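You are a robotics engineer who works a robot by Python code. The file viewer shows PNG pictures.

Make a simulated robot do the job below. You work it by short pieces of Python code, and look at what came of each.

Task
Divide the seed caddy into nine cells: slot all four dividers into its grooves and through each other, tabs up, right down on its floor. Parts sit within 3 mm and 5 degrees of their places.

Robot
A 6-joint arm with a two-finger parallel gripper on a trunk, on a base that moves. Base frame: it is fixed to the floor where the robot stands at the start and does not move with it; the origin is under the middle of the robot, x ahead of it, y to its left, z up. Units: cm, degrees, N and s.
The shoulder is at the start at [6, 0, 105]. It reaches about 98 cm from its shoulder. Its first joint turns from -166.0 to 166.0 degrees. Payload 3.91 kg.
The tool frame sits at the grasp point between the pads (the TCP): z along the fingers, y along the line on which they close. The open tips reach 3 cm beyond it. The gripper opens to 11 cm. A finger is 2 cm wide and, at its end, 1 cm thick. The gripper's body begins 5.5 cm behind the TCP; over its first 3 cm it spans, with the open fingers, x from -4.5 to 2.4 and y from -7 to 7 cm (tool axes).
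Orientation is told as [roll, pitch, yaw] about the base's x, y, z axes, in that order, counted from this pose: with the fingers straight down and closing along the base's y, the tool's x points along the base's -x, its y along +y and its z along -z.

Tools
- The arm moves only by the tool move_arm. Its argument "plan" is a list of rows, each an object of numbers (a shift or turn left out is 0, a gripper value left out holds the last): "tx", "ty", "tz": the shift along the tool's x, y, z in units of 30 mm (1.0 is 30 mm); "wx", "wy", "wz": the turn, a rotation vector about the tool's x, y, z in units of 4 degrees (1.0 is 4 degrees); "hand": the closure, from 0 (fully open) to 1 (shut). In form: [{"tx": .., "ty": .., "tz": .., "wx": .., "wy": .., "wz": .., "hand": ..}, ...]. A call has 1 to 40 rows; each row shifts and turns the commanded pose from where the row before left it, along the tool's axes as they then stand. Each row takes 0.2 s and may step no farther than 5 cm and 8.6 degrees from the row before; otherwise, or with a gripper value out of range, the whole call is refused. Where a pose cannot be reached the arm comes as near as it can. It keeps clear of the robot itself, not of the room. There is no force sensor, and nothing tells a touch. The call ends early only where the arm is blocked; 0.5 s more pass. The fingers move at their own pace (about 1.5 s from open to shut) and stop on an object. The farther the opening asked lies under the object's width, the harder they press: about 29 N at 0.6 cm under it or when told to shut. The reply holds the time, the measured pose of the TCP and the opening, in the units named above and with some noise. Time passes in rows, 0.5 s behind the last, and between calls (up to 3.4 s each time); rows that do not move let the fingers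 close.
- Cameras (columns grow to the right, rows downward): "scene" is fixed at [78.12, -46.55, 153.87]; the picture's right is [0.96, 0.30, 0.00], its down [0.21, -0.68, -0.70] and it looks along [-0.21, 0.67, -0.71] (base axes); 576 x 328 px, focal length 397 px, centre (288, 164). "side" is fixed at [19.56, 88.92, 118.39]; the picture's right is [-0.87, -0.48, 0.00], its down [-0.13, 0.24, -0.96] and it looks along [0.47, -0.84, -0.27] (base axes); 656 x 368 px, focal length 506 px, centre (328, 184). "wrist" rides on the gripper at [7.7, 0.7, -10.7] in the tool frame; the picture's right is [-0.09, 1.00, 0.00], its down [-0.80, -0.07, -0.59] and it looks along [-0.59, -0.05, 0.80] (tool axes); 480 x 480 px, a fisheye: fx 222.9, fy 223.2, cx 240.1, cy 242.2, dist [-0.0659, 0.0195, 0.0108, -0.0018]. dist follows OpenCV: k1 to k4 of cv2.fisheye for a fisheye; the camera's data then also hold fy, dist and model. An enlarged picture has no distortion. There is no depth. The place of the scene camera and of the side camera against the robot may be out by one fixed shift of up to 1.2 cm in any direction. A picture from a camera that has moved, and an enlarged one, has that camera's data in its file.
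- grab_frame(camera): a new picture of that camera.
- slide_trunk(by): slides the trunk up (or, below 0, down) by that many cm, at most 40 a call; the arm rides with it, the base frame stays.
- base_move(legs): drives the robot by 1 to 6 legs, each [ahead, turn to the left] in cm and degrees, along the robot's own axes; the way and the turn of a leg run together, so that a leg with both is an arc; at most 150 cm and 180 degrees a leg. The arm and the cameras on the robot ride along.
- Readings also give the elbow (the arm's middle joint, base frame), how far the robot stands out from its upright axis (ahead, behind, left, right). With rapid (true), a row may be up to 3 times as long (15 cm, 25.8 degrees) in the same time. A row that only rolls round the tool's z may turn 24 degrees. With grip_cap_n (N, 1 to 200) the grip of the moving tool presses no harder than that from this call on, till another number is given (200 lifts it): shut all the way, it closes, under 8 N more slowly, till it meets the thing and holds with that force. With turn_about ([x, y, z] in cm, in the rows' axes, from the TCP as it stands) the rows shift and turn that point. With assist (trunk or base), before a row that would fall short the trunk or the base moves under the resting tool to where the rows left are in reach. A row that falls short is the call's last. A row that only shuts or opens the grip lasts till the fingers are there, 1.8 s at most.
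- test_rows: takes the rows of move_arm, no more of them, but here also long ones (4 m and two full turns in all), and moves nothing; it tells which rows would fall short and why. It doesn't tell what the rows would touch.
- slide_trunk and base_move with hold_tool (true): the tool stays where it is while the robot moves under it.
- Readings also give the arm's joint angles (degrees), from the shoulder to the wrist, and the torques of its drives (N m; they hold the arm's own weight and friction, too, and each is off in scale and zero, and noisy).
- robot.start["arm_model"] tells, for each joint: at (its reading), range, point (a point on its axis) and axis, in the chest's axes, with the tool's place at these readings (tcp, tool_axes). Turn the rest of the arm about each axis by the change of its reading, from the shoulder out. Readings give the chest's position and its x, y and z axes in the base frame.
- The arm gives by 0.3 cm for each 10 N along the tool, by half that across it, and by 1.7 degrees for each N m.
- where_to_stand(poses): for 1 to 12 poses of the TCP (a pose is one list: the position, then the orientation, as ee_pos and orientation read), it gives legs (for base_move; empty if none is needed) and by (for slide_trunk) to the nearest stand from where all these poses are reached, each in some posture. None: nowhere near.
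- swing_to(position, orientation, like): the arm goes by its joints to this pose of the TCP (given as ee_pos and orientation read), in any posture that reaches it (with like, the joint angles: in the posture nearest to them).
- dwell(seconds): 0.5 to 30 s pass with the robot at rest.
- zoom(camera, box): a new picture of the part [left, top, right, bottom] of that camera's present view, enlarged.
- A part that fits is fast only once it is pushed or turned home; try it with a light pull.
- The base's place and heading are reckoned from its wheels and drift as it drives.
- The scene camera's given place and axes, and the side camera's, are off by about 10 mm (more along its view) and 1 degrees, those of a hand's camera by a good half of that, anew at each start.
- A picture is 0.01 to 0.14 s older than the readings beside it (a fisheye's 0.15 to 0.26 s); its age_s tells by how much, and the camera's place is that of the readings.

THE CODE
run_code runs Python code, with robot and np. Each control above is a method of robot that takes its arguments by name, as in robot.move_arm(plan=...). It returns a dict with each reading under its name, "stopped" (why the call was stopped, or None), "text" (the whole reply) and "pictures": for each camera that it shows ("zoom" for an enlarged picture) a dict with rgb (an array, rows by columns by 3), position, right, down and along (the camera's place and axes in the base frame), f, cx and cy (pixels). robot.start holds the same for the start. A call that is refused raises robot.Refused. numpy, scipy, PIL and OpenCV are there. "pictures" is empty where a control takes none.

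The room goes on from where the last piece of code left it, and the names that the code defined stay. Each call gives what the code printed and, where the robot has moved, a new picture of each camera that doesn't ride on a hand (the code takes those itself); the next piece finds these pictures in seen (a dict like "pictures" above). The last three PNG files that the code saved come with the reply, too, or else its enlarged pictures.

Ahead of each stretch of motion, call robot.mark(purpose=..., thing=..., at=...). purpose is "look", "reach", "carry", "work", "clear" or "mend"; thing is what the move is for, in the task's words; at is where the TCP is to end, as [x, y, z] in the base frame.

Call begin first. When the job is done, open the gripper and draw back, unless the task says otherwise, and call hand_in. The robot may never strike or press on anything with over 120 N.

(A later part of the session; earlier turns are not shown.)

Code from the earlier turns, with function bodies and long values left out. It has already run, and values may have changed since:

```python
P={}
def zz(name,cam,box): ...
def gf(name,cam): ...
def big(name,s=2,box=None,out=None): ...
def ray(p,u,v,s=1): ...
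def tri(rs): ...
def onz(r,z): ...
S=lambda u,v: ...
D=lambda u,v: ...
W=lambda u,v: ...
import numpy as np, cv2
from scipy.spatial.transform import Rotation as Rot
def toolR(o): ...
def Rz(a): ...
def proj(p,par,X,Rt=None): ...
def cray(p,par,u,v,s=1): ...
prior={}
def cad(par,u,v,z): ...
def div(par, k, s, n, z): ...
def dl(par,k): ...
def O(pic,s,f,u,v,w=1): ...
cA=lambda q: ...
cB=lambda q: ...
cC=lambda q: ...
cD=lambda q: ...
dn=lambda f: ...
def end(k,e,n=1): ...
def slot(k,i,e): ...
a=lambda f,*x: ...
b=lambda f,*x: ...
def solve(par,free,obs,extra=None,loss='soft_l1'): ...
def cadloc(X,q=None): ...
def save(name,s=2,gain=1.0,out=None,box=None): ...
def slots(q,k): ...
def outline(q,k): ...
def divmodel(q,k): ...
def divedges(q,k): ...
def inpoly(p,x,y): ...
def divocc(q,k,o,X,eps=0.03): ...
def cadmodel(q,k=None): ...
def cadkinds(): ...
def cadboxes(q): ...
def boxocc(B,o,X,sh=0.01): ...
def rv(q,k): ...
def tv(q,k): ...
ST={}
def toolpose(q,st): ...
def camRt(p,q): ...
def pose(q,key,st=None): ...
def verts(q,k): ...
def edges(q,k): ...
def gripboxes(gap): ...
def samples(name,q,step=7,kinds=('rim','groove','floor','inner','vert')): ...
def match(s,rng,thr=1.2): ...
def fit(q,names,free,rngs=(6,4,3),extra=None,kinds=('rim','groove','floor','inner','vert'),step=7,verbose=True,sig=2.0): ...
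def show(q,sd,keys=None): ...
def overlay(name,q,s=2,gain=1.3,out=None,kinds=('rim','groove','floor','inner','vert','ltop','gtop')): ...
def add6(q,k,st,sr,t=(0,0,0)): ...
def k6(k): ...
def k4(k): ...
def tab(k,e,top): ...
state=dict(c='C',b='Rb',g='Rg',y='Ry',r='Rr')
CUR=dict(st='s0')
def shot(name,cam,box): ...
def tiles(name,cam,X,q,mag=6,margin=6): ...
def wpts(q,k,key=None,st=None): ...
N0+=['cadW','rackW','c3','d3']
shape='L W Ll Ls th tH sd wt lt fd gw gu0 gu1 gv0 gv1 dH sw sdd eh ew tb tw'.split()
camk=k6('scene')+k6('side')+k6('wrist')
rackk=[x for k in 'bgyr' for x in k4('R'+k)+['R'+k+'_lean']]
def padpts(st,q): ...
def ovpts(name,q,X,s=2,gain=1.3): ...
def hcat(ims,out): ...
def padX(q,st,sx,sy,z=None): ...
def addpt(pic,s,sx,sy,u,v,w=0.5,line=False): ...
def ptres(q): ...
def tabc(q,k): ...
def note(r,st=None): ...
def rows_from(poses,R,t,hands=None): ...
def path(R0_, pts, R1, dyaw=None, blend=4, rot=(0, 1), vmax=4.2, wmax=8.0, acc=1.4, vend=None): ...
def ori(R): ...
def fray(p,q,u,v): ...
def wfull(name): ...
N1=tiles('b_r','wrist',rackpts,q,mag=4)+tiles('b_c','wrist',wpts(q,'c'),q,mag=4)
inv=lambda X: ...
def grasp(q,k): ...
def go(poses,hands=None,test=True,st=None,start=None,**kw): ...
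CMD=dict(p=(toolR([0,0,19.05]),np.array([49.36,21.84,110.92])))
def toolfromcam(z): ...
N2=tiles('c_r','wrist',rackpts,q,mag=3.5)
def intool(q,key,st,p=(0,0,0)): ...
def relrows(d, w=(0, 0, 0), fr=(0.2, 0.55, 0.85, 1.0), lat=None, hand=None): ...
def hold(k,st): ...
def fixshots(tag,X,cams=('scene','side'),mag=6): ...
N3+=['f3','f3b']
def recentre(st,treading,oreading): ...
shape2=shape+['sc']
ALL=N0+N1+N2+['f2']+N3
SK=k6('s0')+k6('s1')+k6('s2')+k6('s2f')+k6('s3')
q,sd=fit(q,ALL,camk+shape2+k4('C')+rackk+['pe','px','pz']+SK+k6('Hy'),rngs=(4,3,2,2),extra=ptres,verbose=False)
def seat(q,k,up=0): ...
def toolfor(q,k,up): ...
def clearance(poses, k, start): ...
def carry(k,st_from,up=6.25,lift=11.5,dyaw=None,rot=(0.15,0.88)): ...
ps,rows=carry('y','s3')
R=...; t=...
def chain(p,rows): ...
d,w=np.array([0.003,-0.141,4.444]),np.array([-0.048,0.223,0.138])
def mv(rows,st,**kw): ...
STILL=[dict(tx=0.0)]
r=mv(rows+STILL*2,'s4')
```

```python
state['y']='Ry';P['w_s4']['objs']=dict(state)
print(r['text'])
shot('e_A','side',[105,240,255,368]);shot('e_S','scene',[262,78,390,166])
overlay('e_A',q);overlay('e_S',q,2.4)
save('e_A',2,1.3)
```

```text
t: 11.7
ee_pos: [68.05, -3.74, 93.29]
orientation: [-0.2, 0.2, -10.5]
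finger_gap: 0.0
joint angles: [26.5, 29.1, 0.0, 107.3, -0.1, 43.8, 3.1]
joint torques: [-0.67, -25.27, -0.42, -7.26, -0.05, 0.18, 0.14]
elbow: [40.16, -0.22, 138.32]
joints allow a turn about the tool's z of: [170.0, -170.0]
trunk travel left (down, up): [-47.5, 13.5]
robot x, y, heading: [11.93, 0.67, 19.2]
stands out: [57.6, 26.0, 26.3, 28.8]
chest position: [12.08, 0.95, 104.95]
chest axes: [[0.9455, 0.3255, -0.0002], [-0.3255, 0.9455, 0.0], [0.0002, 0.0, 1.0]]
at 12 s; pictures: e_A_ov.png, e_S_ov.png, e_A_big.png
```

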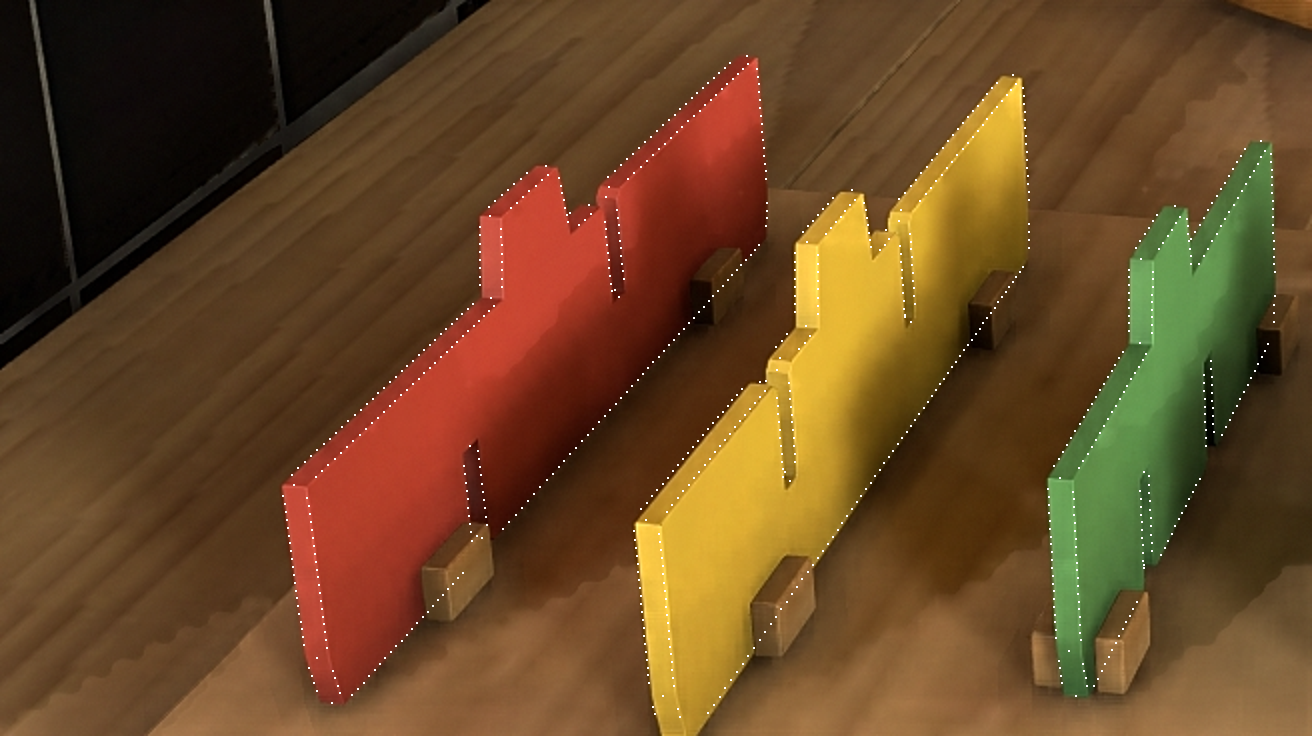

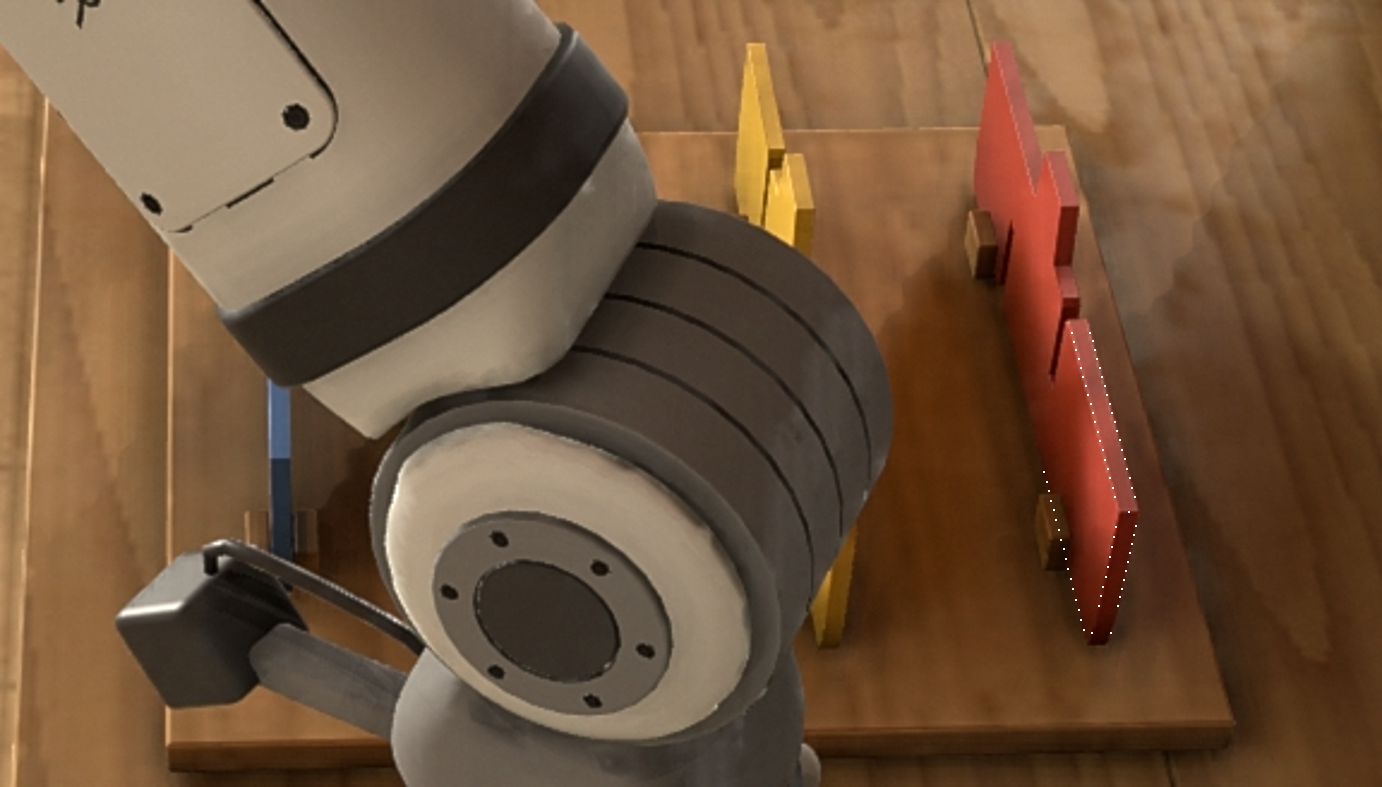

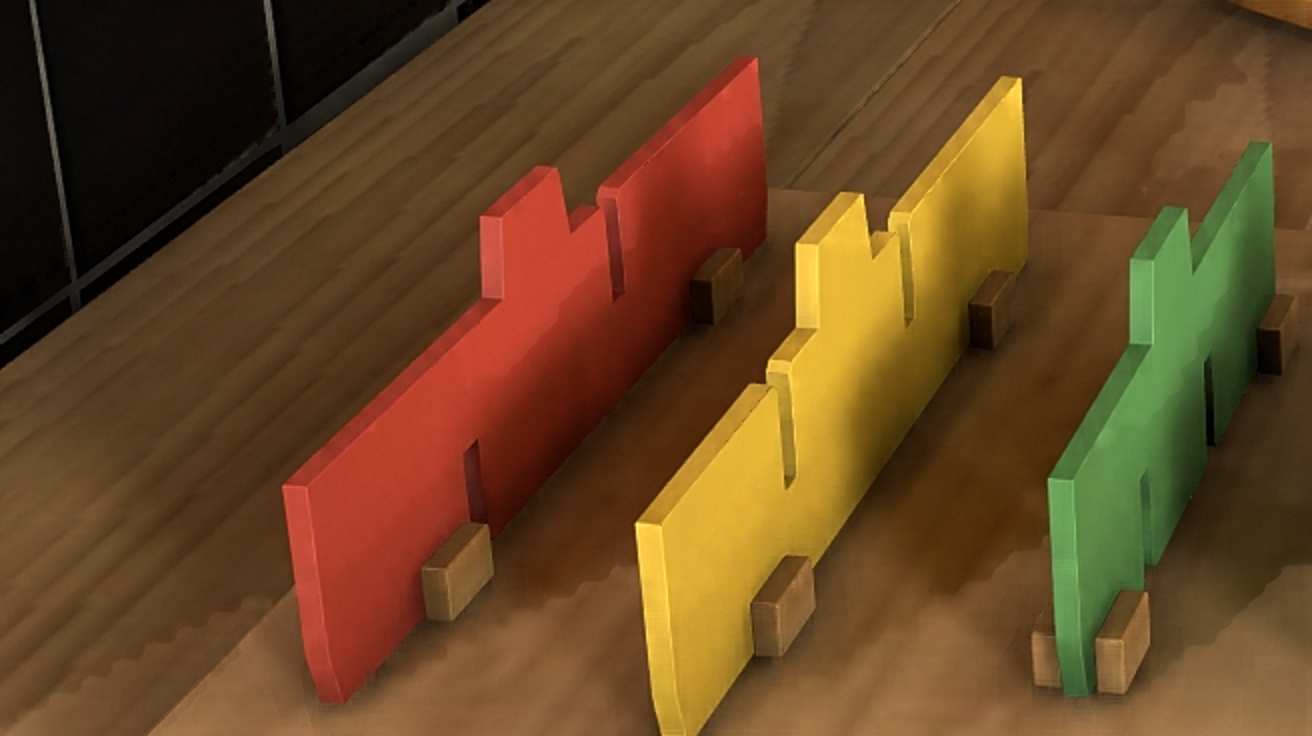

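```python
for k in k4('Ry')+['Ry_lean']: q[k.replace('Ry','Ry2')]=q[k]
state['y']='Ry2'
N4=tiles('e_c','wrist',wpts(q,'c'),q,mag=4.5)
N4r=tiles('e_r','side',wpts(q,'y'),q)
for n in N4: P[n]['skip']='bgyr'
q,sd=fit(q,N4,k6('s4'),rngs=(12,8,5,3,2));show(q,sd)
for n in ('e_S',): P[n]['objs']=dict(state)
q,sd=fit(q,N4r,k4('Ry2')+['Ry2_lean'],rngs=(4,3,2));show(q,sd)
for key,st in(('Ry',None),('Hy','s3'),('Ry2',None)):
    R,t=pose(q,key,st);print(key,t,Rot.from_matrix(R).as_euler('xyz',degrees=True))
ALL=N0+N1+N2+['f2']+N3+N4;SK+=k6('s4')
q,sd=fit(q,ALL,camk+shape2+k4('C')+rackk+['pe','px','pz']+SK+k6('Hy'),rngs=(3,2,2),extra=ptres,verbose=False)
show(q,sd)
q,sd=fit(q,N4r,k4('Ry2')+['Ry2_lean'],rngs=(4,3,2));show(q,sd)
for key,st in(('Ry',None),('Hy','s3'),('Ry2',None)):
    R,t=pose(q,key,st);print(key,t,Rot.from_matrix(R).as_euler('xyz',degrees=True))
print(N4);overlay(N4[0],q);overlay(N4[3],q)
```

```text
e_c00/c n185 0.30; e_c01/c n202 0.29; e_c02/c n59 0.42; e_c10/c n197 0.53; e_c11/c n231 0.21; e_c12/c n154 0.24
s4_t0=-0.177(0.011) s4_t1=-0.126(0.016) s4_t2=0.144(0.009) s4_r0=-0.142(0.072) s4_r1=-0.098(0.056) s4_r2=0.065(0.025)
e_r00/g n24 0.25; e_r00/y n212 0.25; e_r00/r n163 0.19; e_r01/g n102 0.43; e_r01/y n186 0.24; e_r01/r n21 0.25
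Ry2_t0=64.753(0.065) Ry2_t1=39.406(0.069) Ry2_t2=84.777(0.052) Ry2_yaw=108.784(0.037) Ry2_lean=-0.111(0.091)
Ry [64.815 39.312 84.764] [ -0.094   0.    108.474]
Hy [64.827 39.32  84.759] [ -0.125  -0.011 108.273]
Ry2 [64.753 39.406 84.777] [ -0.111   0.    108.784]
scene_t0=-1.875(0.125) scene_t1=0.941(0.094) scene_t2=1.060(0.150) scene_r0=-0.851(0.046) scene_r1=0.435(0.067) scene_r2=0.214(0.064) side_t0=-0.132(0.116) side_t1=-0.181(0.067) side_t2=0.498(0.127) side_r0=-0.330(0.019) side_r1=0.468(0.079) side_r2=0.314(0.035) wrist_t0=0.581(0.018) wrist_t1=0.370(0.036) wrist_t2=-0.507(0.054) wrist_r0=0.346(0.055) wrist_r1=0.003(0.063) wrist_r2=-0.165(0.067) L=24.887(0.041) W=18.935(0.030) Ll=23.006(0.039) Ls=16.975(0.034) th=0.559(0.002) tH=1.997(0.007) sd=2.856(0.018) wt=0.796(0.004) lt=0.877(0.006) fd=5.637(0.015) gw=0.695(0.010) gu0=-5.221(0.011) gu1=2.377(0.009) gv0=-3.608(0.013) gv1=1.798(0.012) dH=5.601(0.012) sw=0.682(0.009) sdd=2.749(0.029) eh=1.343(0.096) ew=0.308(0.021) tb=3.443(0.020) tw=2.748(0.016) sc=0.197(0.008) C_t0=70.007(0.056) C_t1=-0.475(0.057) C_t2=85.247(0.068) C_yaw=-10.365(0.083) Rb_t0=49.638(0.045) Rb_t1=34.270(0.047) Rb_t2=84.751(0.069) Rb_yaw=108.494(0.087) Rb_lean=0.133(0.069) Rg_t0=57.228(0.044) Rg_t1=36.802(0.046) Rg_t2=84.759(0.069) Rg_yaw=108.497(0.085) Rg_lean=0.017(0.056) Ry_t0=64.808(0.046) Ry_t1=39.345(0.048) Ry_t2=84.772(0.069) Ry_yaw=108.513(0.083) Ry_lean=-0.101(0.065) Rr_t0=72.400(0.052) Rr_t1=41.884(0.052) Rr_t2=84.779(0.069) Rr_yaw=108.503(0.084) Rr_lean=-0.052(0.072) pe=0.083(0.011) px=0.978(0.011) pz=3.010(0.049) s0_t0=-0.025(0.058) s0_t1=-0.391(0.068) s0_t2=-0.025(0.031) s0_r0=0.016(0.054) s0_r1=0.020(0.056) s0_r2=-0.384(0.057) s1_t0=-0.010(0.043) s1_t1=0.049(0.045) s1_t2=-0.022(0.037) s1_r0=0.012(0.055) s1_r1=0.004(0.059) s1_r2=0.050(0.052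) s2_t0=0.006(0.047) s2_t1=0.033(0.051) s2_t2=0.310(0.038) s2_r0=-0.083(0.104) s2_r1=0.104(0.076) s2_r2=-0.027(0.059) s2f_t0=0.024(0.057) s2f_t1=0.052(0.059) s2f_t2=0.065(0.054) s2f_r0=-0.008(0.147) s2f_r1=0.007(0.145) s2f_r2=0.010(0.149) s3_t0=0.108(0.046) s3_t1=0.113(0.050) s3_t2=-0.061(0.041) s3_r0=0.042(0.071) s3_r1=0.089(0.062) s3_r2=-0.018(0.055) s4_t0=-0.139(0.057) s4_t1=-0.057(0.059) s4_t2=0.114(0.036) s4_r0=-0.101(0.074) s4_r1=-0.081(0.067) s4_r2=0.068(0.057) Hy_t0=-1.217(0.019) Hy_t1=-0.007(0.009) Hy_t2=1.853(0.059) Hy_r0=-0.053(0.065) Hy_r1=-0.262(0.094) Hy_r2=-0.167(0.080)
e_r00/g n24 0.24; e_r00/y n213 0.24; e_r00/r n163 0.22; e_r01/g n101 0.43; e_r01/y n186 0.27; e_r01/r n21 0.25
Ry2_t0=64.750(0.066) Ry2_t1=39.435(0.069) Ry2_t2=84.782(0.053) Ry2_yaw=108.819(0.037) Ry2_lean=-0.119(0.091)
Ry [64.808 39.345 84.772] [ -0.101   0.    108.513]
Hy [64.819 39.355 84.767] [ -0.133  -0.034 108.317]
Ry2 [64.75  39.435 84.782] [ -0.119   0.    108.819]
['e_c00', 'e_c01', 'e_c02', 'e_c10', 'e_c11', 'e_c12']
at 12 s; pictures: e_c00_ov.png, e_c10_ov.png
```

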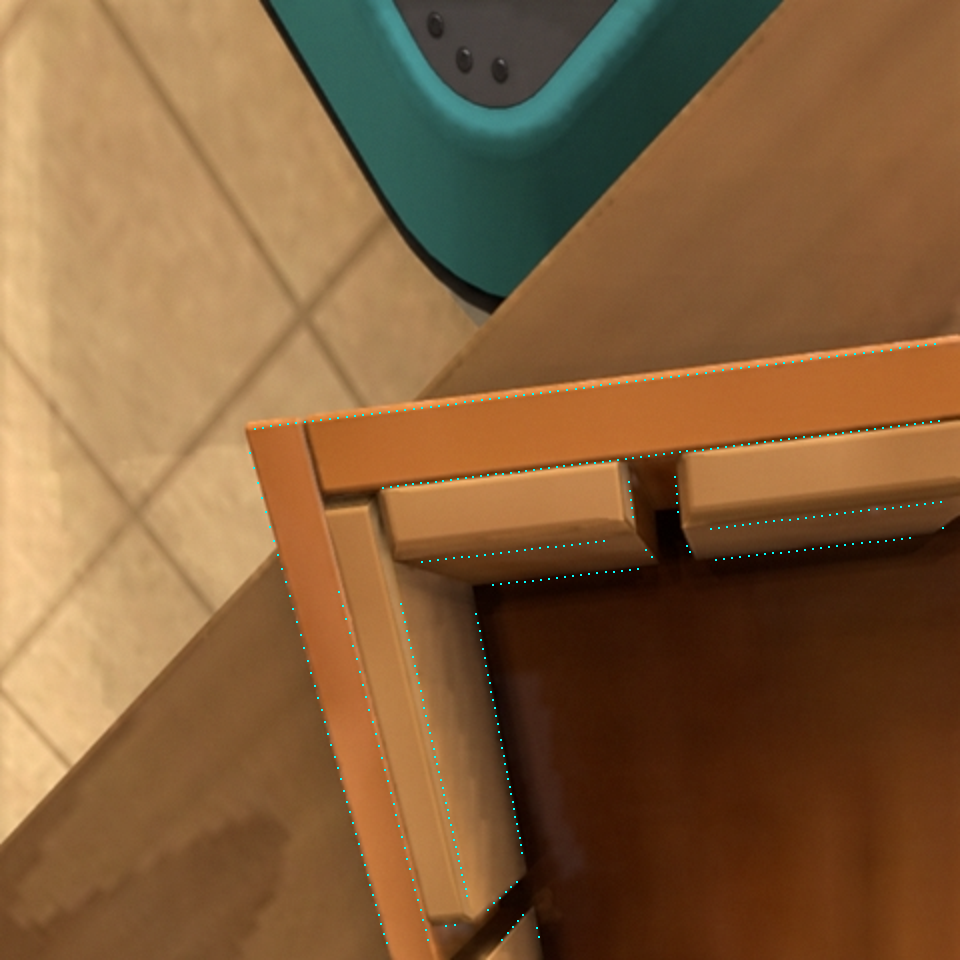

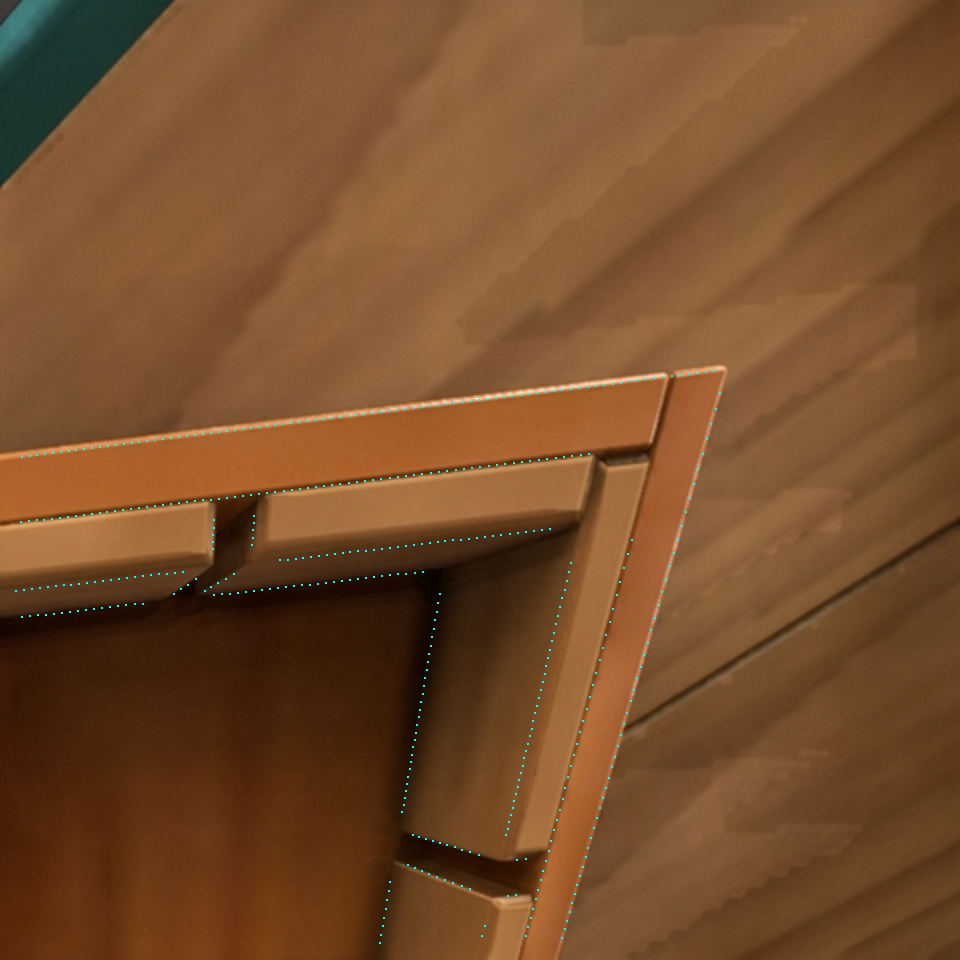

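```python
GZ=1.0
def grasp(q,k):
    key=state[k];R,t=pose(q,key);return toolR([0,0,q[key+'_yaw']-180]),t+R@np.array([tabc(q,k),0,GZ])
def reach(k,st_from,top=95.5,dyaw=None,rot=(0.1,0.8),blend=(3,5)):
    R0_,t0=toolpose(q,st_from);R1,t1=grasp(q,k)
    pts=[t0]+([np.r_[t0[:2],top]] if top-t0[2]>2.5 else [])+[np.r_[t1[:2],top],t1]
    ps=path(R0_,pts,R1,dyaw=dyaw,blend=blend[-(len(pts)-2):],rot=rot,acc=1.1)
    return ps,R0_,t0
q['Ry2_yaw']=108.6
ps,Ra,ta=reach('y','s4',top=95.5)
for (R,t),c in zip(ps,clearance(ps,None,None)): print(t,np.round(ori(R),1),c)
rows=rows_from(ps,Ra,ta,[0.727]*len(ps))
tx=robot.test_rows(plan=rows)['text'];print(tx)
if 'every row' in tx:
    robot.mark(purpose='mend',thing='yellow divider',at=[float(x) for x in ps[-1][1]])
    r=mv(rows+[dict(tx=0.0,hand=0.727)]*2,'s5');overlay('w_s5',q)
```

```text
[68.056 -3.267 93.5  ] [ -0.1   0.3 -10.5] (5.2, 'c')
[67.921 -1.68  93.572] [ -0.1   0.3 -10.5] (5.3, 'c')
[67.701  0.894 93.689] [ -0.1   0.3 -10.8] (5.4, 'c')
[67.397  4.449 93.851] [ -0.1   0.3 -15.6] (5.6, 'c')
[67.058  8.417 94.031] [ -0.1   0.2 -22.2] (5.8, 'c')
[66.72  12.384 94.211] [ -0.1   0.2 -28.8] (6.0, 'c')
[66.381 16.351 94.391] [ -0.1   0.2 -35.4] (7.1, 'c')
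[66.042 20.318 94.571] [ -0.1   0.1 -42. ] (8.8, 'y')
[65.703 24.285 94.751] [ -0.    0.1 -48.6] (7.3, 'y')
[65.364 28.252 94.931] [ -0.    0.1 -55.2] (7.1, 'y')
[65.025 32.219 95.111] [ -0.    0.  -61.8] (7.3, 'y')
[64.687 36.186 95.281] [ -0.    0.  -68.4] (5.7, 'y')
[64.38  39.78  93.927] [ -0.    0.  -71.4] (4.1, 'y')
[64.294 40.78  90.573] [  0.    0.  -71.4] (0.8, 'y')
[64.294 40.782 87.987] [  0.    0.  -71.4] (0.0, 'y')
[64.294 40.782 86.392] [  0.    0.  -71.4] (0.0, 'y')
[64.294 40.782 85.782] [  0.    0.  -71.4] (0.0, 'y')
every row is in reach
None t 15.6 pos [64.42, 40.86, 85.94] ori [0.0, -0.1, -71.1] gap 2.99 
 j [-20.2, 46.1, 0.0, 89.1, -0.1, 44.7, 110.4] tq [-0.64, -31.2, -0.02, -7.56, 0.15, 0.07, 0.11] chest [12.08, 0.96, 104.94]
 mean [64.431 40.835 85.95 ] [  0.078  -0.091 -71.117]  chain [64.241 40.835 85.812] [ -0.007  -0.005 -71.326]
at 16 s; pictures: scene, side, w_s5_ov.png
```

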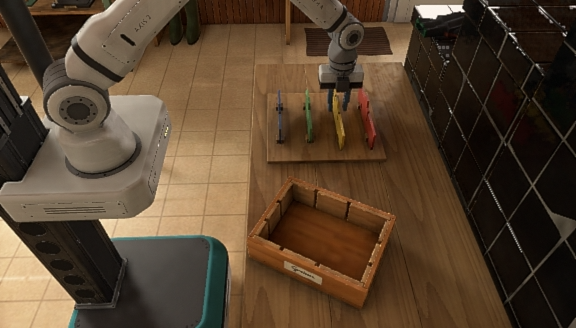

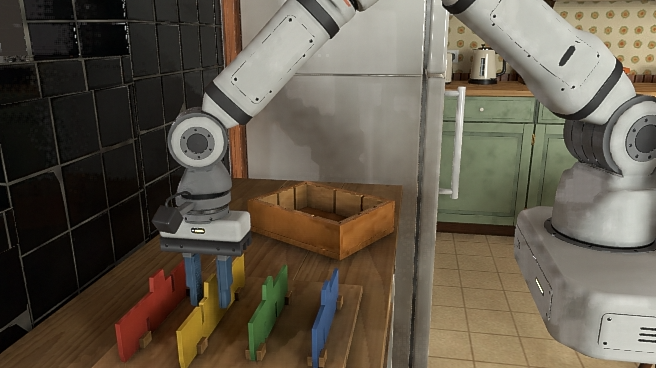

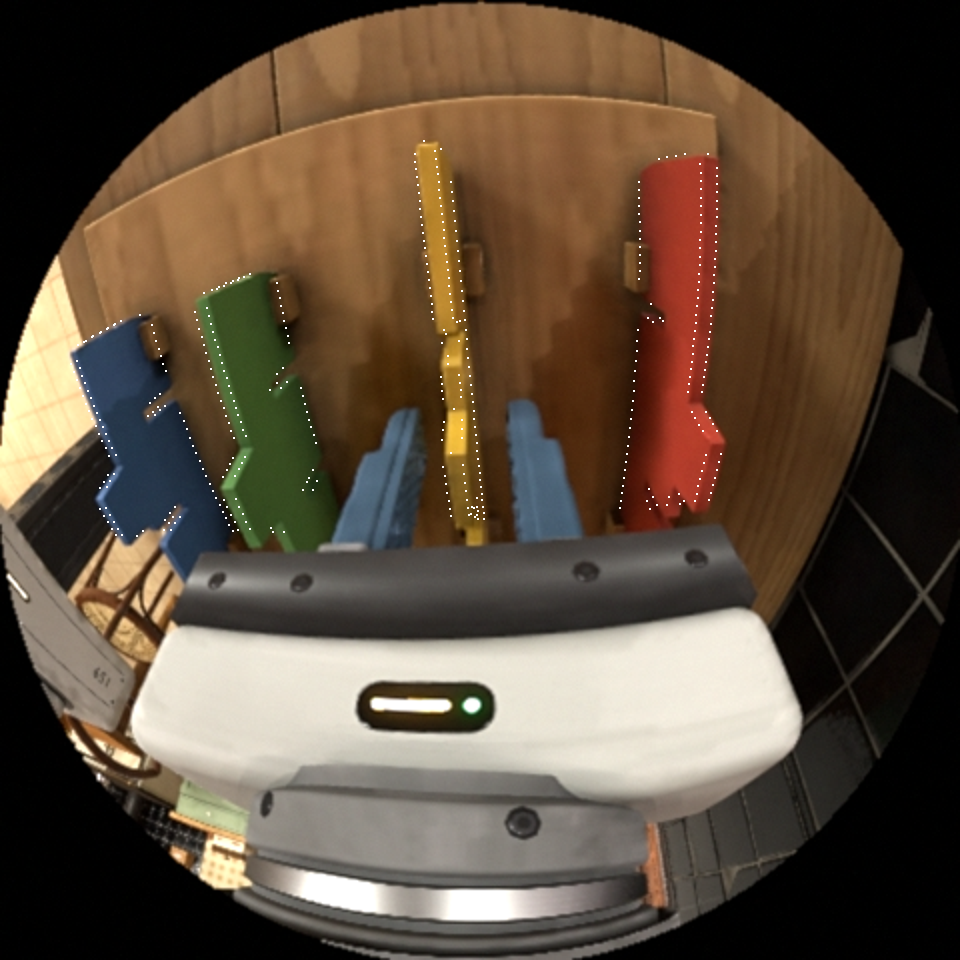

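```python
def rackfit(st,k,tag):
    X=np.concatenate([wpts(q,j) for j in 'bgyr' if state[j][0] in 'RH'])
    N=tiles(tag+'r','wrist',X,q,mag=3.5)
    shot(tag+'f','wrist',[175,55,275,155]);shot(tag+'g','wrist',[180,150,280,250]);N+=[tag+'f',tag+'g']
    return N
N5=rackfit('s5','y','g_')+fixshots('g_',wpts(q,'y'))
q,sd=fit(q,N5,k6('s5'),rngs=(8,5,3));
q,sd=fit(q,N5,k6('s5')+k4('Ry2')+['Ry2_lean'],rngs=(4,3,2),verbose=False);show(q,sd)
R,t=toolpose(q,'s5');print(t,ori(R))
print(intool(q,'Ry2','s5',(tabc(q,'y'),0,GZ)))
overlay('g_g',q)
```

```text
g_r00/b n55 0.52; g_r00/g n45 0.44; g_r01/b n58 0.37; g_r01/g n35 0.22; g_r01/y n31 0.30; g_r10/g n102 0.41; g_r10/y n147 0.27; g_r11/g n51 0.85; g_r11/y n114 0.36; g_r20/y n10 0.13; g_r20/r n157 0.40; g_r21/r n103 0.56; g_f/y n129 0.25; g_g/y n242 0.35; g_sc00/g n96 0.37; g_sc00/y n82 0.50; g_sc00/r n92 0.25; g_sc01/g n91 0.34; g_sc01/y n102 0.72; g_sc01/r n100 0.23; g_si00/g n24 0.36; g_si00/y n107 0.63; g_si00/r n89 0.31; g_si01/g n102 0.44; g_si01/y n186 0.96; g_si01/r n21 0.14
s5_t0=-0.117(0.006) s5_t1=0.061(0.007) s5_t2=0.006(0.008) s5_r0=-0.029(0.068) s5_r1=0.081(0.051) s5_r2=-0.002(0.026) Ry2_t0=64.766(0.006) Ry2_t1=39.418(0.007) Ry2_t2=84.765(0.008) Ry2_yaw=108.826(0.025) Ry2_lean=-0.166(0.056)
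[64.325 40.87  85.965] [  0.07   -0.084 -71.136]
(array([-0.094, -0.054,  0.201]), array([-0.096,  0.084,  0.039]))
at 16 s; pictures: g_g_ov.png
```

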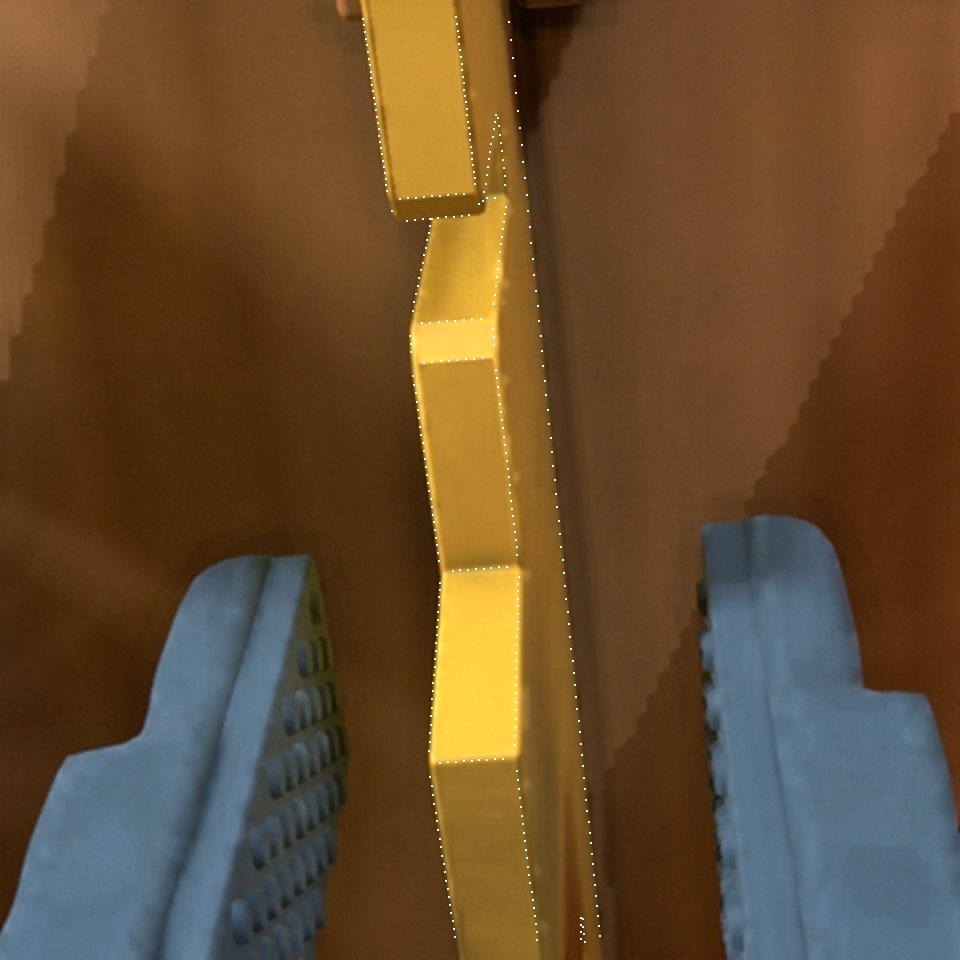

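```python
robot.mark(purpose='mend',thing='yellow divider',at=[64.3,40.8,87.0])
r=mv([dict(ty=-0.05/3,tz=0.1/3,hand=0.85),dict(hand=1.0),dict(tx=0.0,hand=1.0),dict(tz=-0.15/3,hand=1.0),dict(tz=-0.35/3,hand=1.0),dict(tz=-0.35/3,hand=1.0),dict(tz=-0.15/3,hand=1.0),dict(tx=0.0,hand=1.0)],'s6')
print(r['text'])
shot('h_A','side',[140,235,280,368]);overlay('h_A',q);overlay('w_s6',q)
```

```text
None t 17.8 pos [64.17, 40.98, 86.68] ori [0.0, -0.1, -71.1] gap 0.54 
 j [-20.3, 45.3, 0.0, 89.2, -0.1, 45.5, 110.4] tq [-0.24, -31.07, -0.3, -7.75, 0.16, 0.32, 0.09] chest [12.07, 0.96, 104.95]
 mean [64.219 40.875 86.705] [  0.038  -0.051 -71.1  ]  chain [64.194 40.819 86.712] [ -0.007  -0.005 -71.326]
t: 17.8
ee_pos: [64.17, 40.98, 86.68]
orientation: [0.0, -0.1, -71.1]
finger_gap: 0.54
joint angles: [-20.3, 45.3, 0.0, 89.2, -0.1, 45.5, 110.4]
joint torques: [-0.24, -31.07, -0.3, -7.75, 0.16, 0.32, 0.09]
elbow: [41.58, 22.73, 130.32]
joints allow a turn about the tool's z of: [60.0, -280.0]
trunk travel left (down, up): [-47.5, 13.5]
robot x, y, heading: [11.94, 0.67, 19.2]
stands out: [68.1, 26.0, 31.1, 26.3]
chest position: [12.07, 0.96, 104.95]
chest axes: [[0.9455, 0.3255, -0.0002], [-0.3255, 0.9455, 0.0], [0.0002, 0.0001, 1.0]]
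at 18 s; pictures: scene, side, h_A_ov.png, w_s6_ov.png
```

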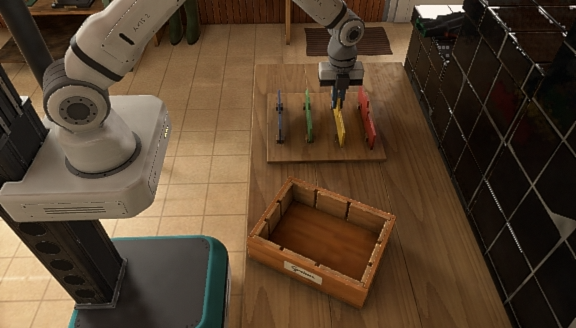

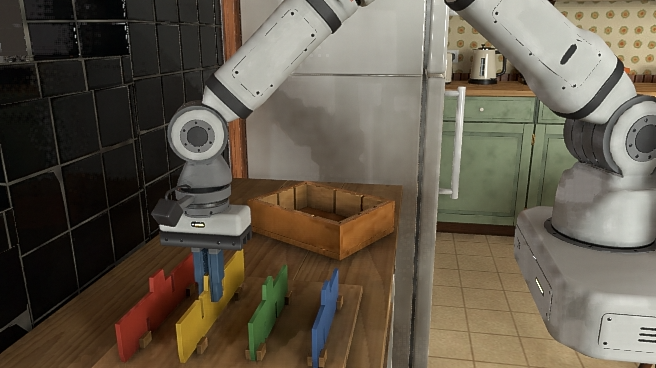

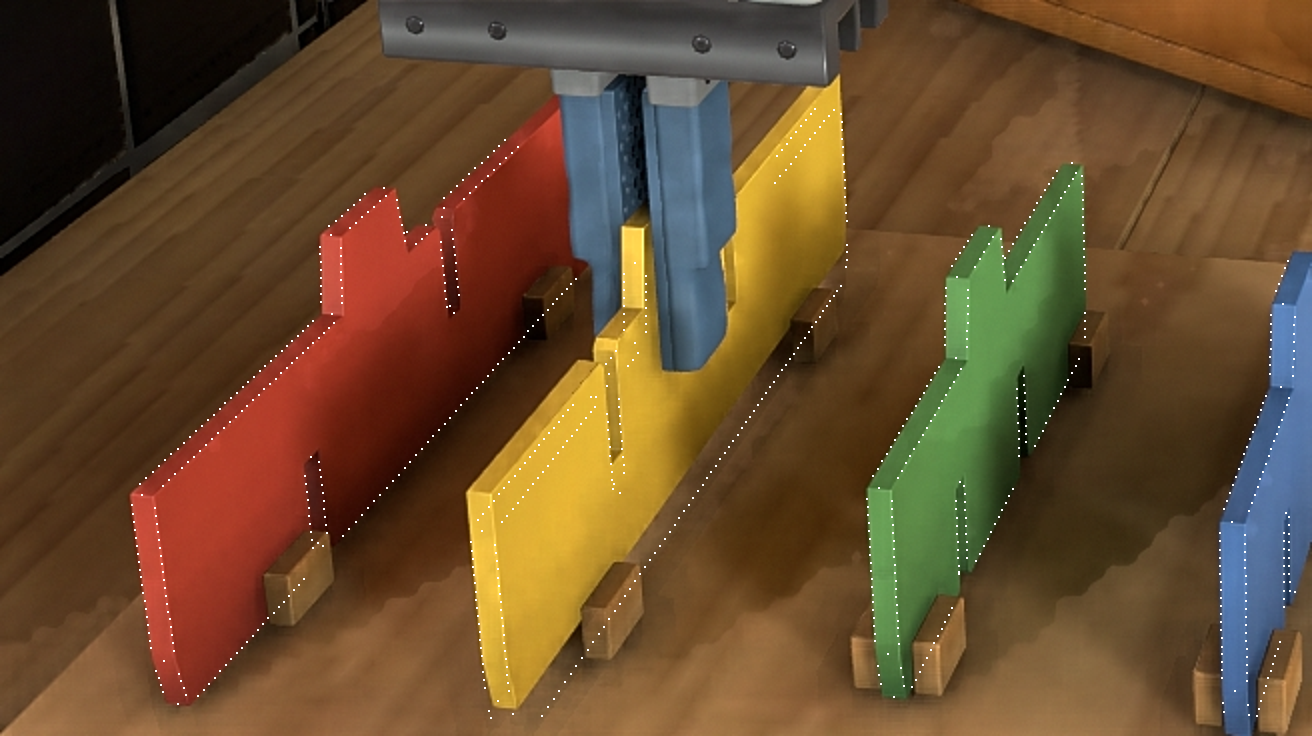

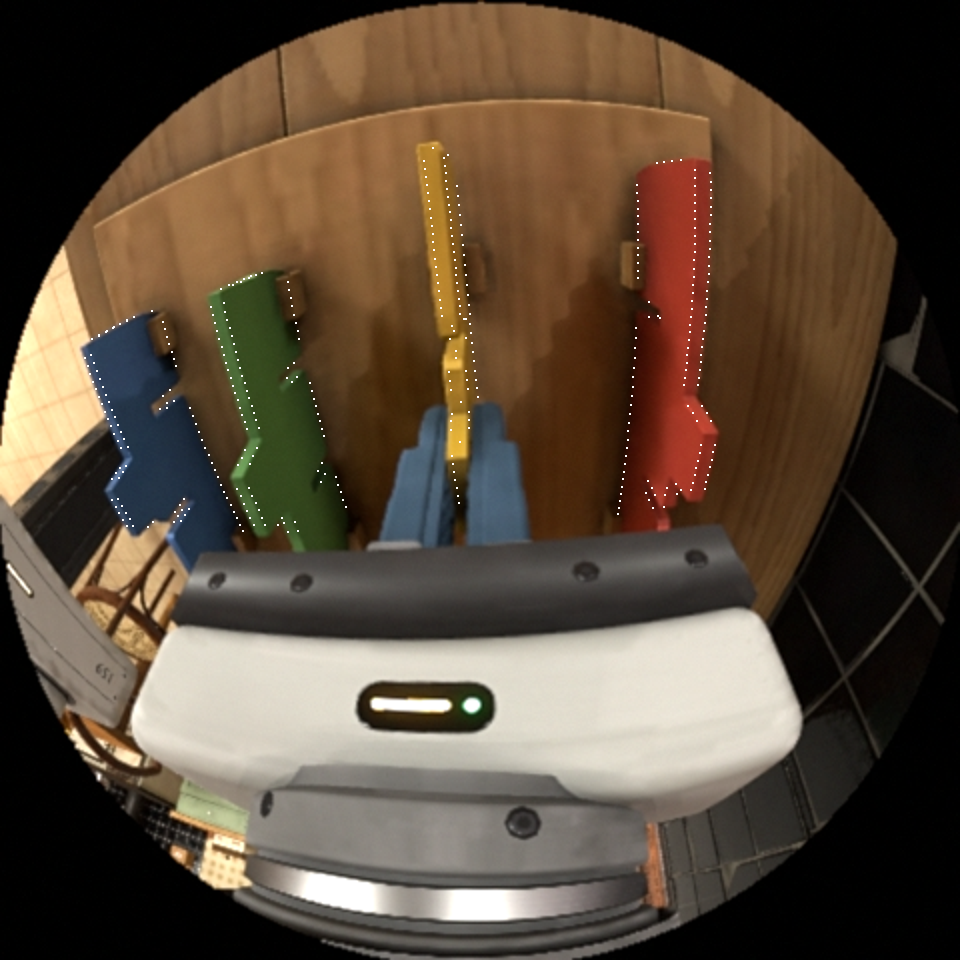

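```python
def hold(k,st,key=None,t=None):
    key=key or 'H'+k
    if t is None: t=intool(q,state[k],st)[0]
    add6(q,key,(0.5,0.05,0.5),(0.3,1.5,0.3),t=(t[0],0,t[2]));state[k]=key;HK[k]=key
HK={}
def toolfor(q,k,up):
    R,t=seat(q,k,up);key=HK[k]
    Rt=R@(rv(q,key)@np.diag([1.,-1,-1])).T
    return Rt,t-Rt@tv(q,key)
def clearance(poses,k,start=None):
    pts=[np.array([[x,y,z] for x in(-1,1) for y in(-2.6,-1.5,1.5,2.6) for z in (3,1.5)]) if not k else np.array([[x,y,3] for x in(-1,1) for y in(-1.3,1.3)])]
    if k:
        V=divmodel(q,k);E=divedges(q,k);Vs=np.concatenate([V[E[:,0]]*(1-f)+V[E[:,1]]*f for f in np.linspace(0,.95,20)])
        pts.append(Vs@(rv(q,HK[k])@np.diag([1.,-1,-1])).T+tv(q,HK[k]))
    pts=np.concatenate(pts);out=[]
    for R,t in poses:
        X=pts@R.T+t;best=(99,'')
        for k2,key in state.items():
            if k2==k: continue
            R2,t2=pose(q,key);Y=(X-t2)@R2
            if k2=='c': B=cadboxes(q)
            else:
                l=q['Ll' if k2 in 'yr' else 'Ls']/2;m=tabc(q,k2);B=[((-l,-.28,-6),(l,.28,0)),((m-1.75,-.28,0),(m+1.75,.28,2))]
            for lo,hi in B:
                d=np.linalg.norm(np.maximum(np.maximum(np.array(lo)-Y,Y-np.array(hi)),0),axis=1).min()
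                if d<best[0]: best=(round(float(d),1),k2)
        out.append(best)
    return out
hold('y','s6','Hy2',t=intool(q,'Ry2','s5')[0]-[0,0,0.1])
N6=rackfit('s6','y','h_')+fixshots('h_',wpts(q,'y'))
q,sd=fit(q,N6,k6('s6')+k6('Hy2'),rngs=(10,6,4,3,2),verbose=False);show(q,sd)
R,t=toolpose(q,'s6');print(t,ori(R));print(pose(q,'Hy2','s6')[1])
def carry(k,st_from,up=6.25,top=96.5,dyaw=None,rot=(0.15,0.88),blend=(5.5,5),vmax=4.0):
    R0_,t0=toolpose(q,st_from);R1,t1=toolfor(q,k,up)
    a=np.r_[t0[:2],top];b=np.r_[t1[:2],top]
    ps=path(R0_,[t0,a,b,t1],R1,dyaw=dyaw,blend=blend,rot=rot,acc=0.9,vmax=vmax)
    return ps,rows_from(ps,R0_,t0,[1.0]*len(ps))
ps,rows=carry('y','s6',top=95.8)
for (R,t),c in zip(ps,clearance(ps,'y')): print(t,np.round(ori(R),1),c)
```

```text
s6_t0=-0.003(0.006) s6_t1=0.108(0.007) s6_t2=-0.114(0.007) s6_r0=-0.047(0.061) s6_r1=0.000(0.044) s6_r2=-0.002(0.027) Hy2_t0=-1.543(0.008) Hy2_t1=-0.005(0.004) Hy2_t2=0.887(0.012) Hy2_r0=-0.247(0.061) Hy2_r1=0.018(0.092) Hy2_r2=0.048(0.030)
[64.264 40.877 86.616] [  0.061  -0.046 -71.103]
[64.761 39.416 85.73 ]
[64.264 40.877 87.147] [  0.1  -0.  -71.1] (6.4, 'g')
[64.264 40.877 88.518] [  0.1  -0.  -71.1] (6.4, 'g')
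[64.265 40.866 90.734] [  0.1  -0.  -71.1] (6.5, 'g')
[64.327 40.096 93.664] [  0.1  -0.  -70.9] (7.2, 'g')
[64.577 36.977 95.664] [  0.   -0.  -66.6] (6.5, 'g')
[64.894 33.024 95.8  ] [  0.   -0.  -60.4] (4.5, 'g')
[65.211 29.063 95.8  ] [ -0.   -0.  -54.3] (3.1, 'g')
[65.529 25.103 95.8  ] [ -0.1  -0.  -48.1] (4.5, 'g')
[65.847 21.142 95.8  ] [ -0.1  -0.  -42. ] (4.7, 'g')
[66.164 17.181 95.8  ] [ -0.1  -0.  -35.8] (4.3, 'c')
[66.482 13.22  95.8  ] [ -0.1  -0.  -29.7] (4.1, 'c')
[66.799  9.259 95.8  ] [ -0.2  -0.  -23.5] (4.1, 'c')
[67.117  5.299 95.8  ] [ -0.2  -0.  -17.4] (4.1, 'c')
[67.423  1.478 95.8  ] [ -0.2  -0.  -11.7] (4.1, 'c')
[67.665 -1.538 95.428] [ -0.2  -0.  -10.3] (3.7, 'c')
[67.806 -3.302 94.169] [ -0.2  -0.  -10.3] (2.5, 'c')
[67.84  -3.722 92.879] [ -0.2  -0.  -10.3] (1.2, 'c')
[67.842 -3.739 92.348] [ -0.2  -0.  -10.3] (0.8, 'c')
at 18 s; pictures: 131_zoom.png, 132_zoom.png, 133_zoom.png
```

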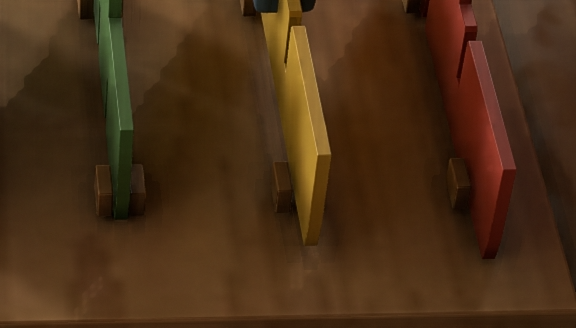

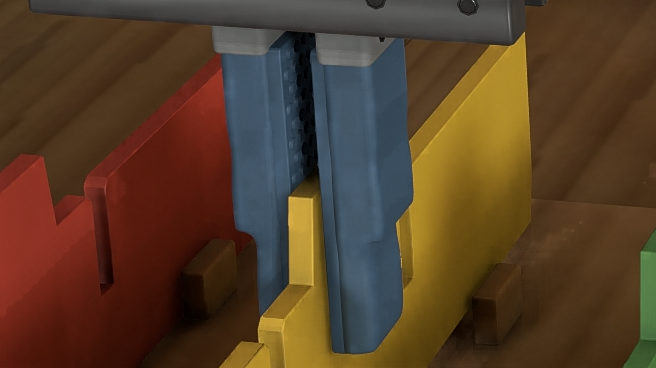

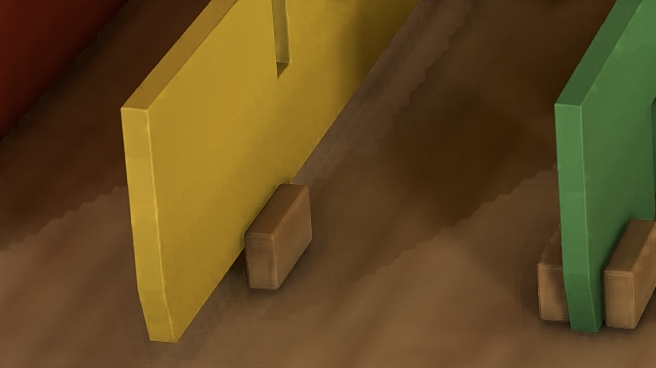

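```python
def mv(rows,st,settle=True,**kw):
    r=robot.move_arm(plan=rows,**kw);CMD['p']=chain(CMD['p'],rows)
    if r['stopped']: print('STOPPED',r['stopped'],r['text'])
    if settle: r=robot.dwell(seconds=0.5)
    note(r,st)
    z=wfull('w_'+st);R,t=toolfromcam(z);ST[st].update(R=R,t=t,cmd=CMD['p'],tq=np.array(r['joint torques']));add6(q,st,0.1,0.12)
    recentre(st,r['ee_pos'],r['orientation'])
    for k in k6(st): q[k]=prior[k][0]
    R,t=toolpose(q,st)
    print(' mean',t,ori(R),' chain',CMD['p'][1],ori(CMD['p'][0]));return r
q['s6_t2']+=0.12;q['Hy2_t2']+=0.12
ps,rows=carry('y','s6',top=95.8)
tx=robot.test_rows(plan=rows)['text'];print(tx)
if 'every row' in tx:
    robot.mark(purpose='carry',thing='yellow divider',at=[float(x) for x in toolfor(q,'y',0)[1]])
    r=mv(rows,'s7');overlay('w_s7',q)
```

```text
every row is in reach
None t 22.3 pos [67.6, -3.79, 92.19] ori [-0.1, 0.0, -10.6] gap 0.54 
 j [26.6, 29.4, 0.0, 108.9, -0.1, 41.6, 3.1] tq [-0.36, -24.64, -0.2, -7.64, 0.09, 0.3, 0.16] chest [12.07, 0.95, 104.94]
 mean [67.646 -3.76  92.263] [ -0.078  -0.018 -10.589]  chain [67.605 -3.812 92.426] [ -0.245   0.063 -10.541]
at 22 s; pictures: scene, side, w_s7_ov.png
```

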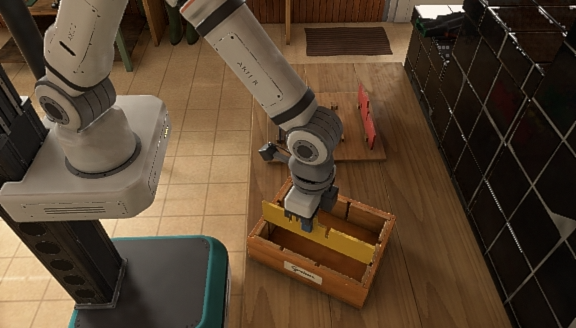

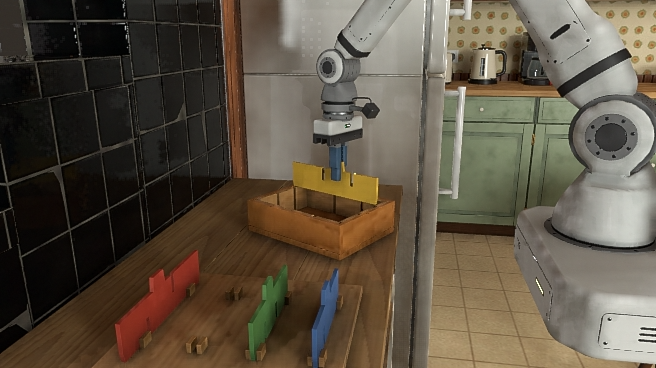

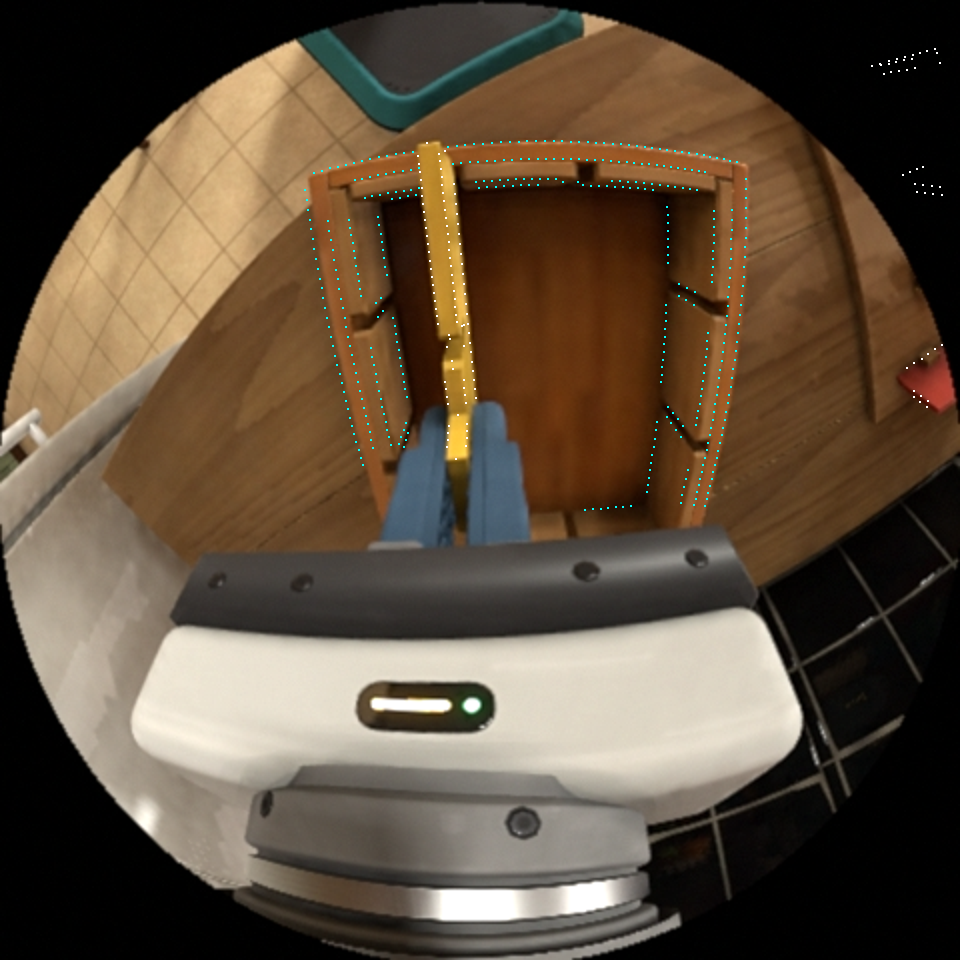

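```python
def cadshots(tag,k=None):
    X=np.concatenate([wpts(q,'c')]+([wpts(q,k)] if k else []))
    Nw=tiles(tag+'w','wrist',wpts(q,'c'),q,mag=4.5)
    shot(tag+'f','wrist',[175,55,275,155]);shot(tag+'g','wrist',[180,150,280,250]);Nw+=[tag+'f',tag+'g']
    Nf=fixshots(tag,X)
    for n in Nw+Nf: P[n]['skip']=''.join(j for j in 'bgyr' if state[j][0]=='R')
    return Nw,Nf
def report(k,st=None,key=None):
    st=st or CUR['st'];R,t=pose(q,key or state[k],st);Rs,ts=seat(q,k);l=q['Ll' if k in 'yr' else 'Ls']/2
    for nm,p in dict(near_bottom=(l,0,-q['dH']),far_bottom=(-l,0,-q['dH']),near_top=(l,0,0),far_top=(-l,0,0)).items():
        p=np.array(p);print('  ',nm,'along,across,up',Rs.T@(R@p+t-ts)-p)
    print('   turn',np.degrees(Rot.from_matrix(Rs.T@R).as_rotvec()))
def correction(k,up,st=None):
    st=st or CUR['st'];R,t=toolpose(q,st);R1,t1=toolfor(q,k,up)
    return R.T@(t1-t),np.degrees(Rot.from_matrix(R.T@R1).as_rotvec())
Nw,Nf=cadshots('i_','y');N7=Nw+Nf
q,sd=fit(q,Nw,k6('s7'),rngs=(10,6,4),verbose=False)
q,sd=fit(q,N7,k6('s7')+k6('Hy2'),rngs=(8,5,3,2));show(q,sd)
report('y');print(correction('y',6.0))
overlay('i_f',q);print(Nf)
shot('i_S','scene',[245,180,400,290]);overlay('i_S',q,2.4);shot('i_D','side',[280,155,400,225]);overlay('i_D',q,2)
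```

```text
i_w00/c n136 0.28; i_w00/y n107 0.35; i_w01/c n184 0.56; i_w01/y n190 0.39; i_w02/c n45 0.78; i_w02/y n24 0.23; i_w10/c n240 0.27; i_w10/y n118 0.35; i_w11/y n194 0.34; i_w12/c n20 0.51; i_w12/y n24 0.54; i_w20/c n113 0.50; i_w21/c n225 0.34; i_w22/c n127 0.32; i_f/c n219 0.30; i_f/y n128 0.34; i_g/c n114 0.48; i_g/y n177 0.32; i_sc00/c n5 0.20; i_sc00/y n26 0.72; i_sc01/c n201 0.27; i_sc01/y n83 1.13; i_sc02/c n49 0.25; i_sc10/c n121 0.18; i_sc11/c n161 0.23; i_sc11/y n177 0.60; i_sc12/c n140 0.24; i_sc12/y n7 0.51; i_si00/c n216 0.34; i_si00/y n140 0.43; i_si01/c n209 0.42; i_si10/c n108 0.31; i_si10/y n253 0.47; i_si11/c n249 0.44; i_si11/y n12 0.46
s7_t0=-0.089(0.006) s7_t1=-0.178(0.009) s7_t2=-0.011(0.007) s7_r0=0.065(0.043) s7_r1=0.038(0.034) s7_r2=0.020(0.022) Hy2_t0=-1.536(0.004) Hy2_t1=-0.020(0.004) Hy2_t2=0.995(0.008) Hy2_r0=-0.361(0.041) Hy2_r1=0.100(0.054) Hy2_r2=0.081(0.030)
   near_bottom along,across,up [0.224 0.137 6.14 ]
   far_bottom along,across,up [0.224 0.247 6.095]
   near_top along,across,up [0.213 0.172 6.14 ]
   far_top along,across,up [0.213 0.283 6.095]
   turn [-0.362 -0.112 -0.275]
(array([-0.21 ,  0.227,  0.121]), array([ 0.362, -0.114, -0.275]))
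['i_sc00', 'i_sc01', 'i_sc02', 'i_sc10', 'i_sc11', 'i_sc12', 'i_si00', 'i_si01', 'i_si10', 'i_si11']
at 22 s; pictures: i_f_ov.png, i_S_ov.png, i_D_ov.png
```

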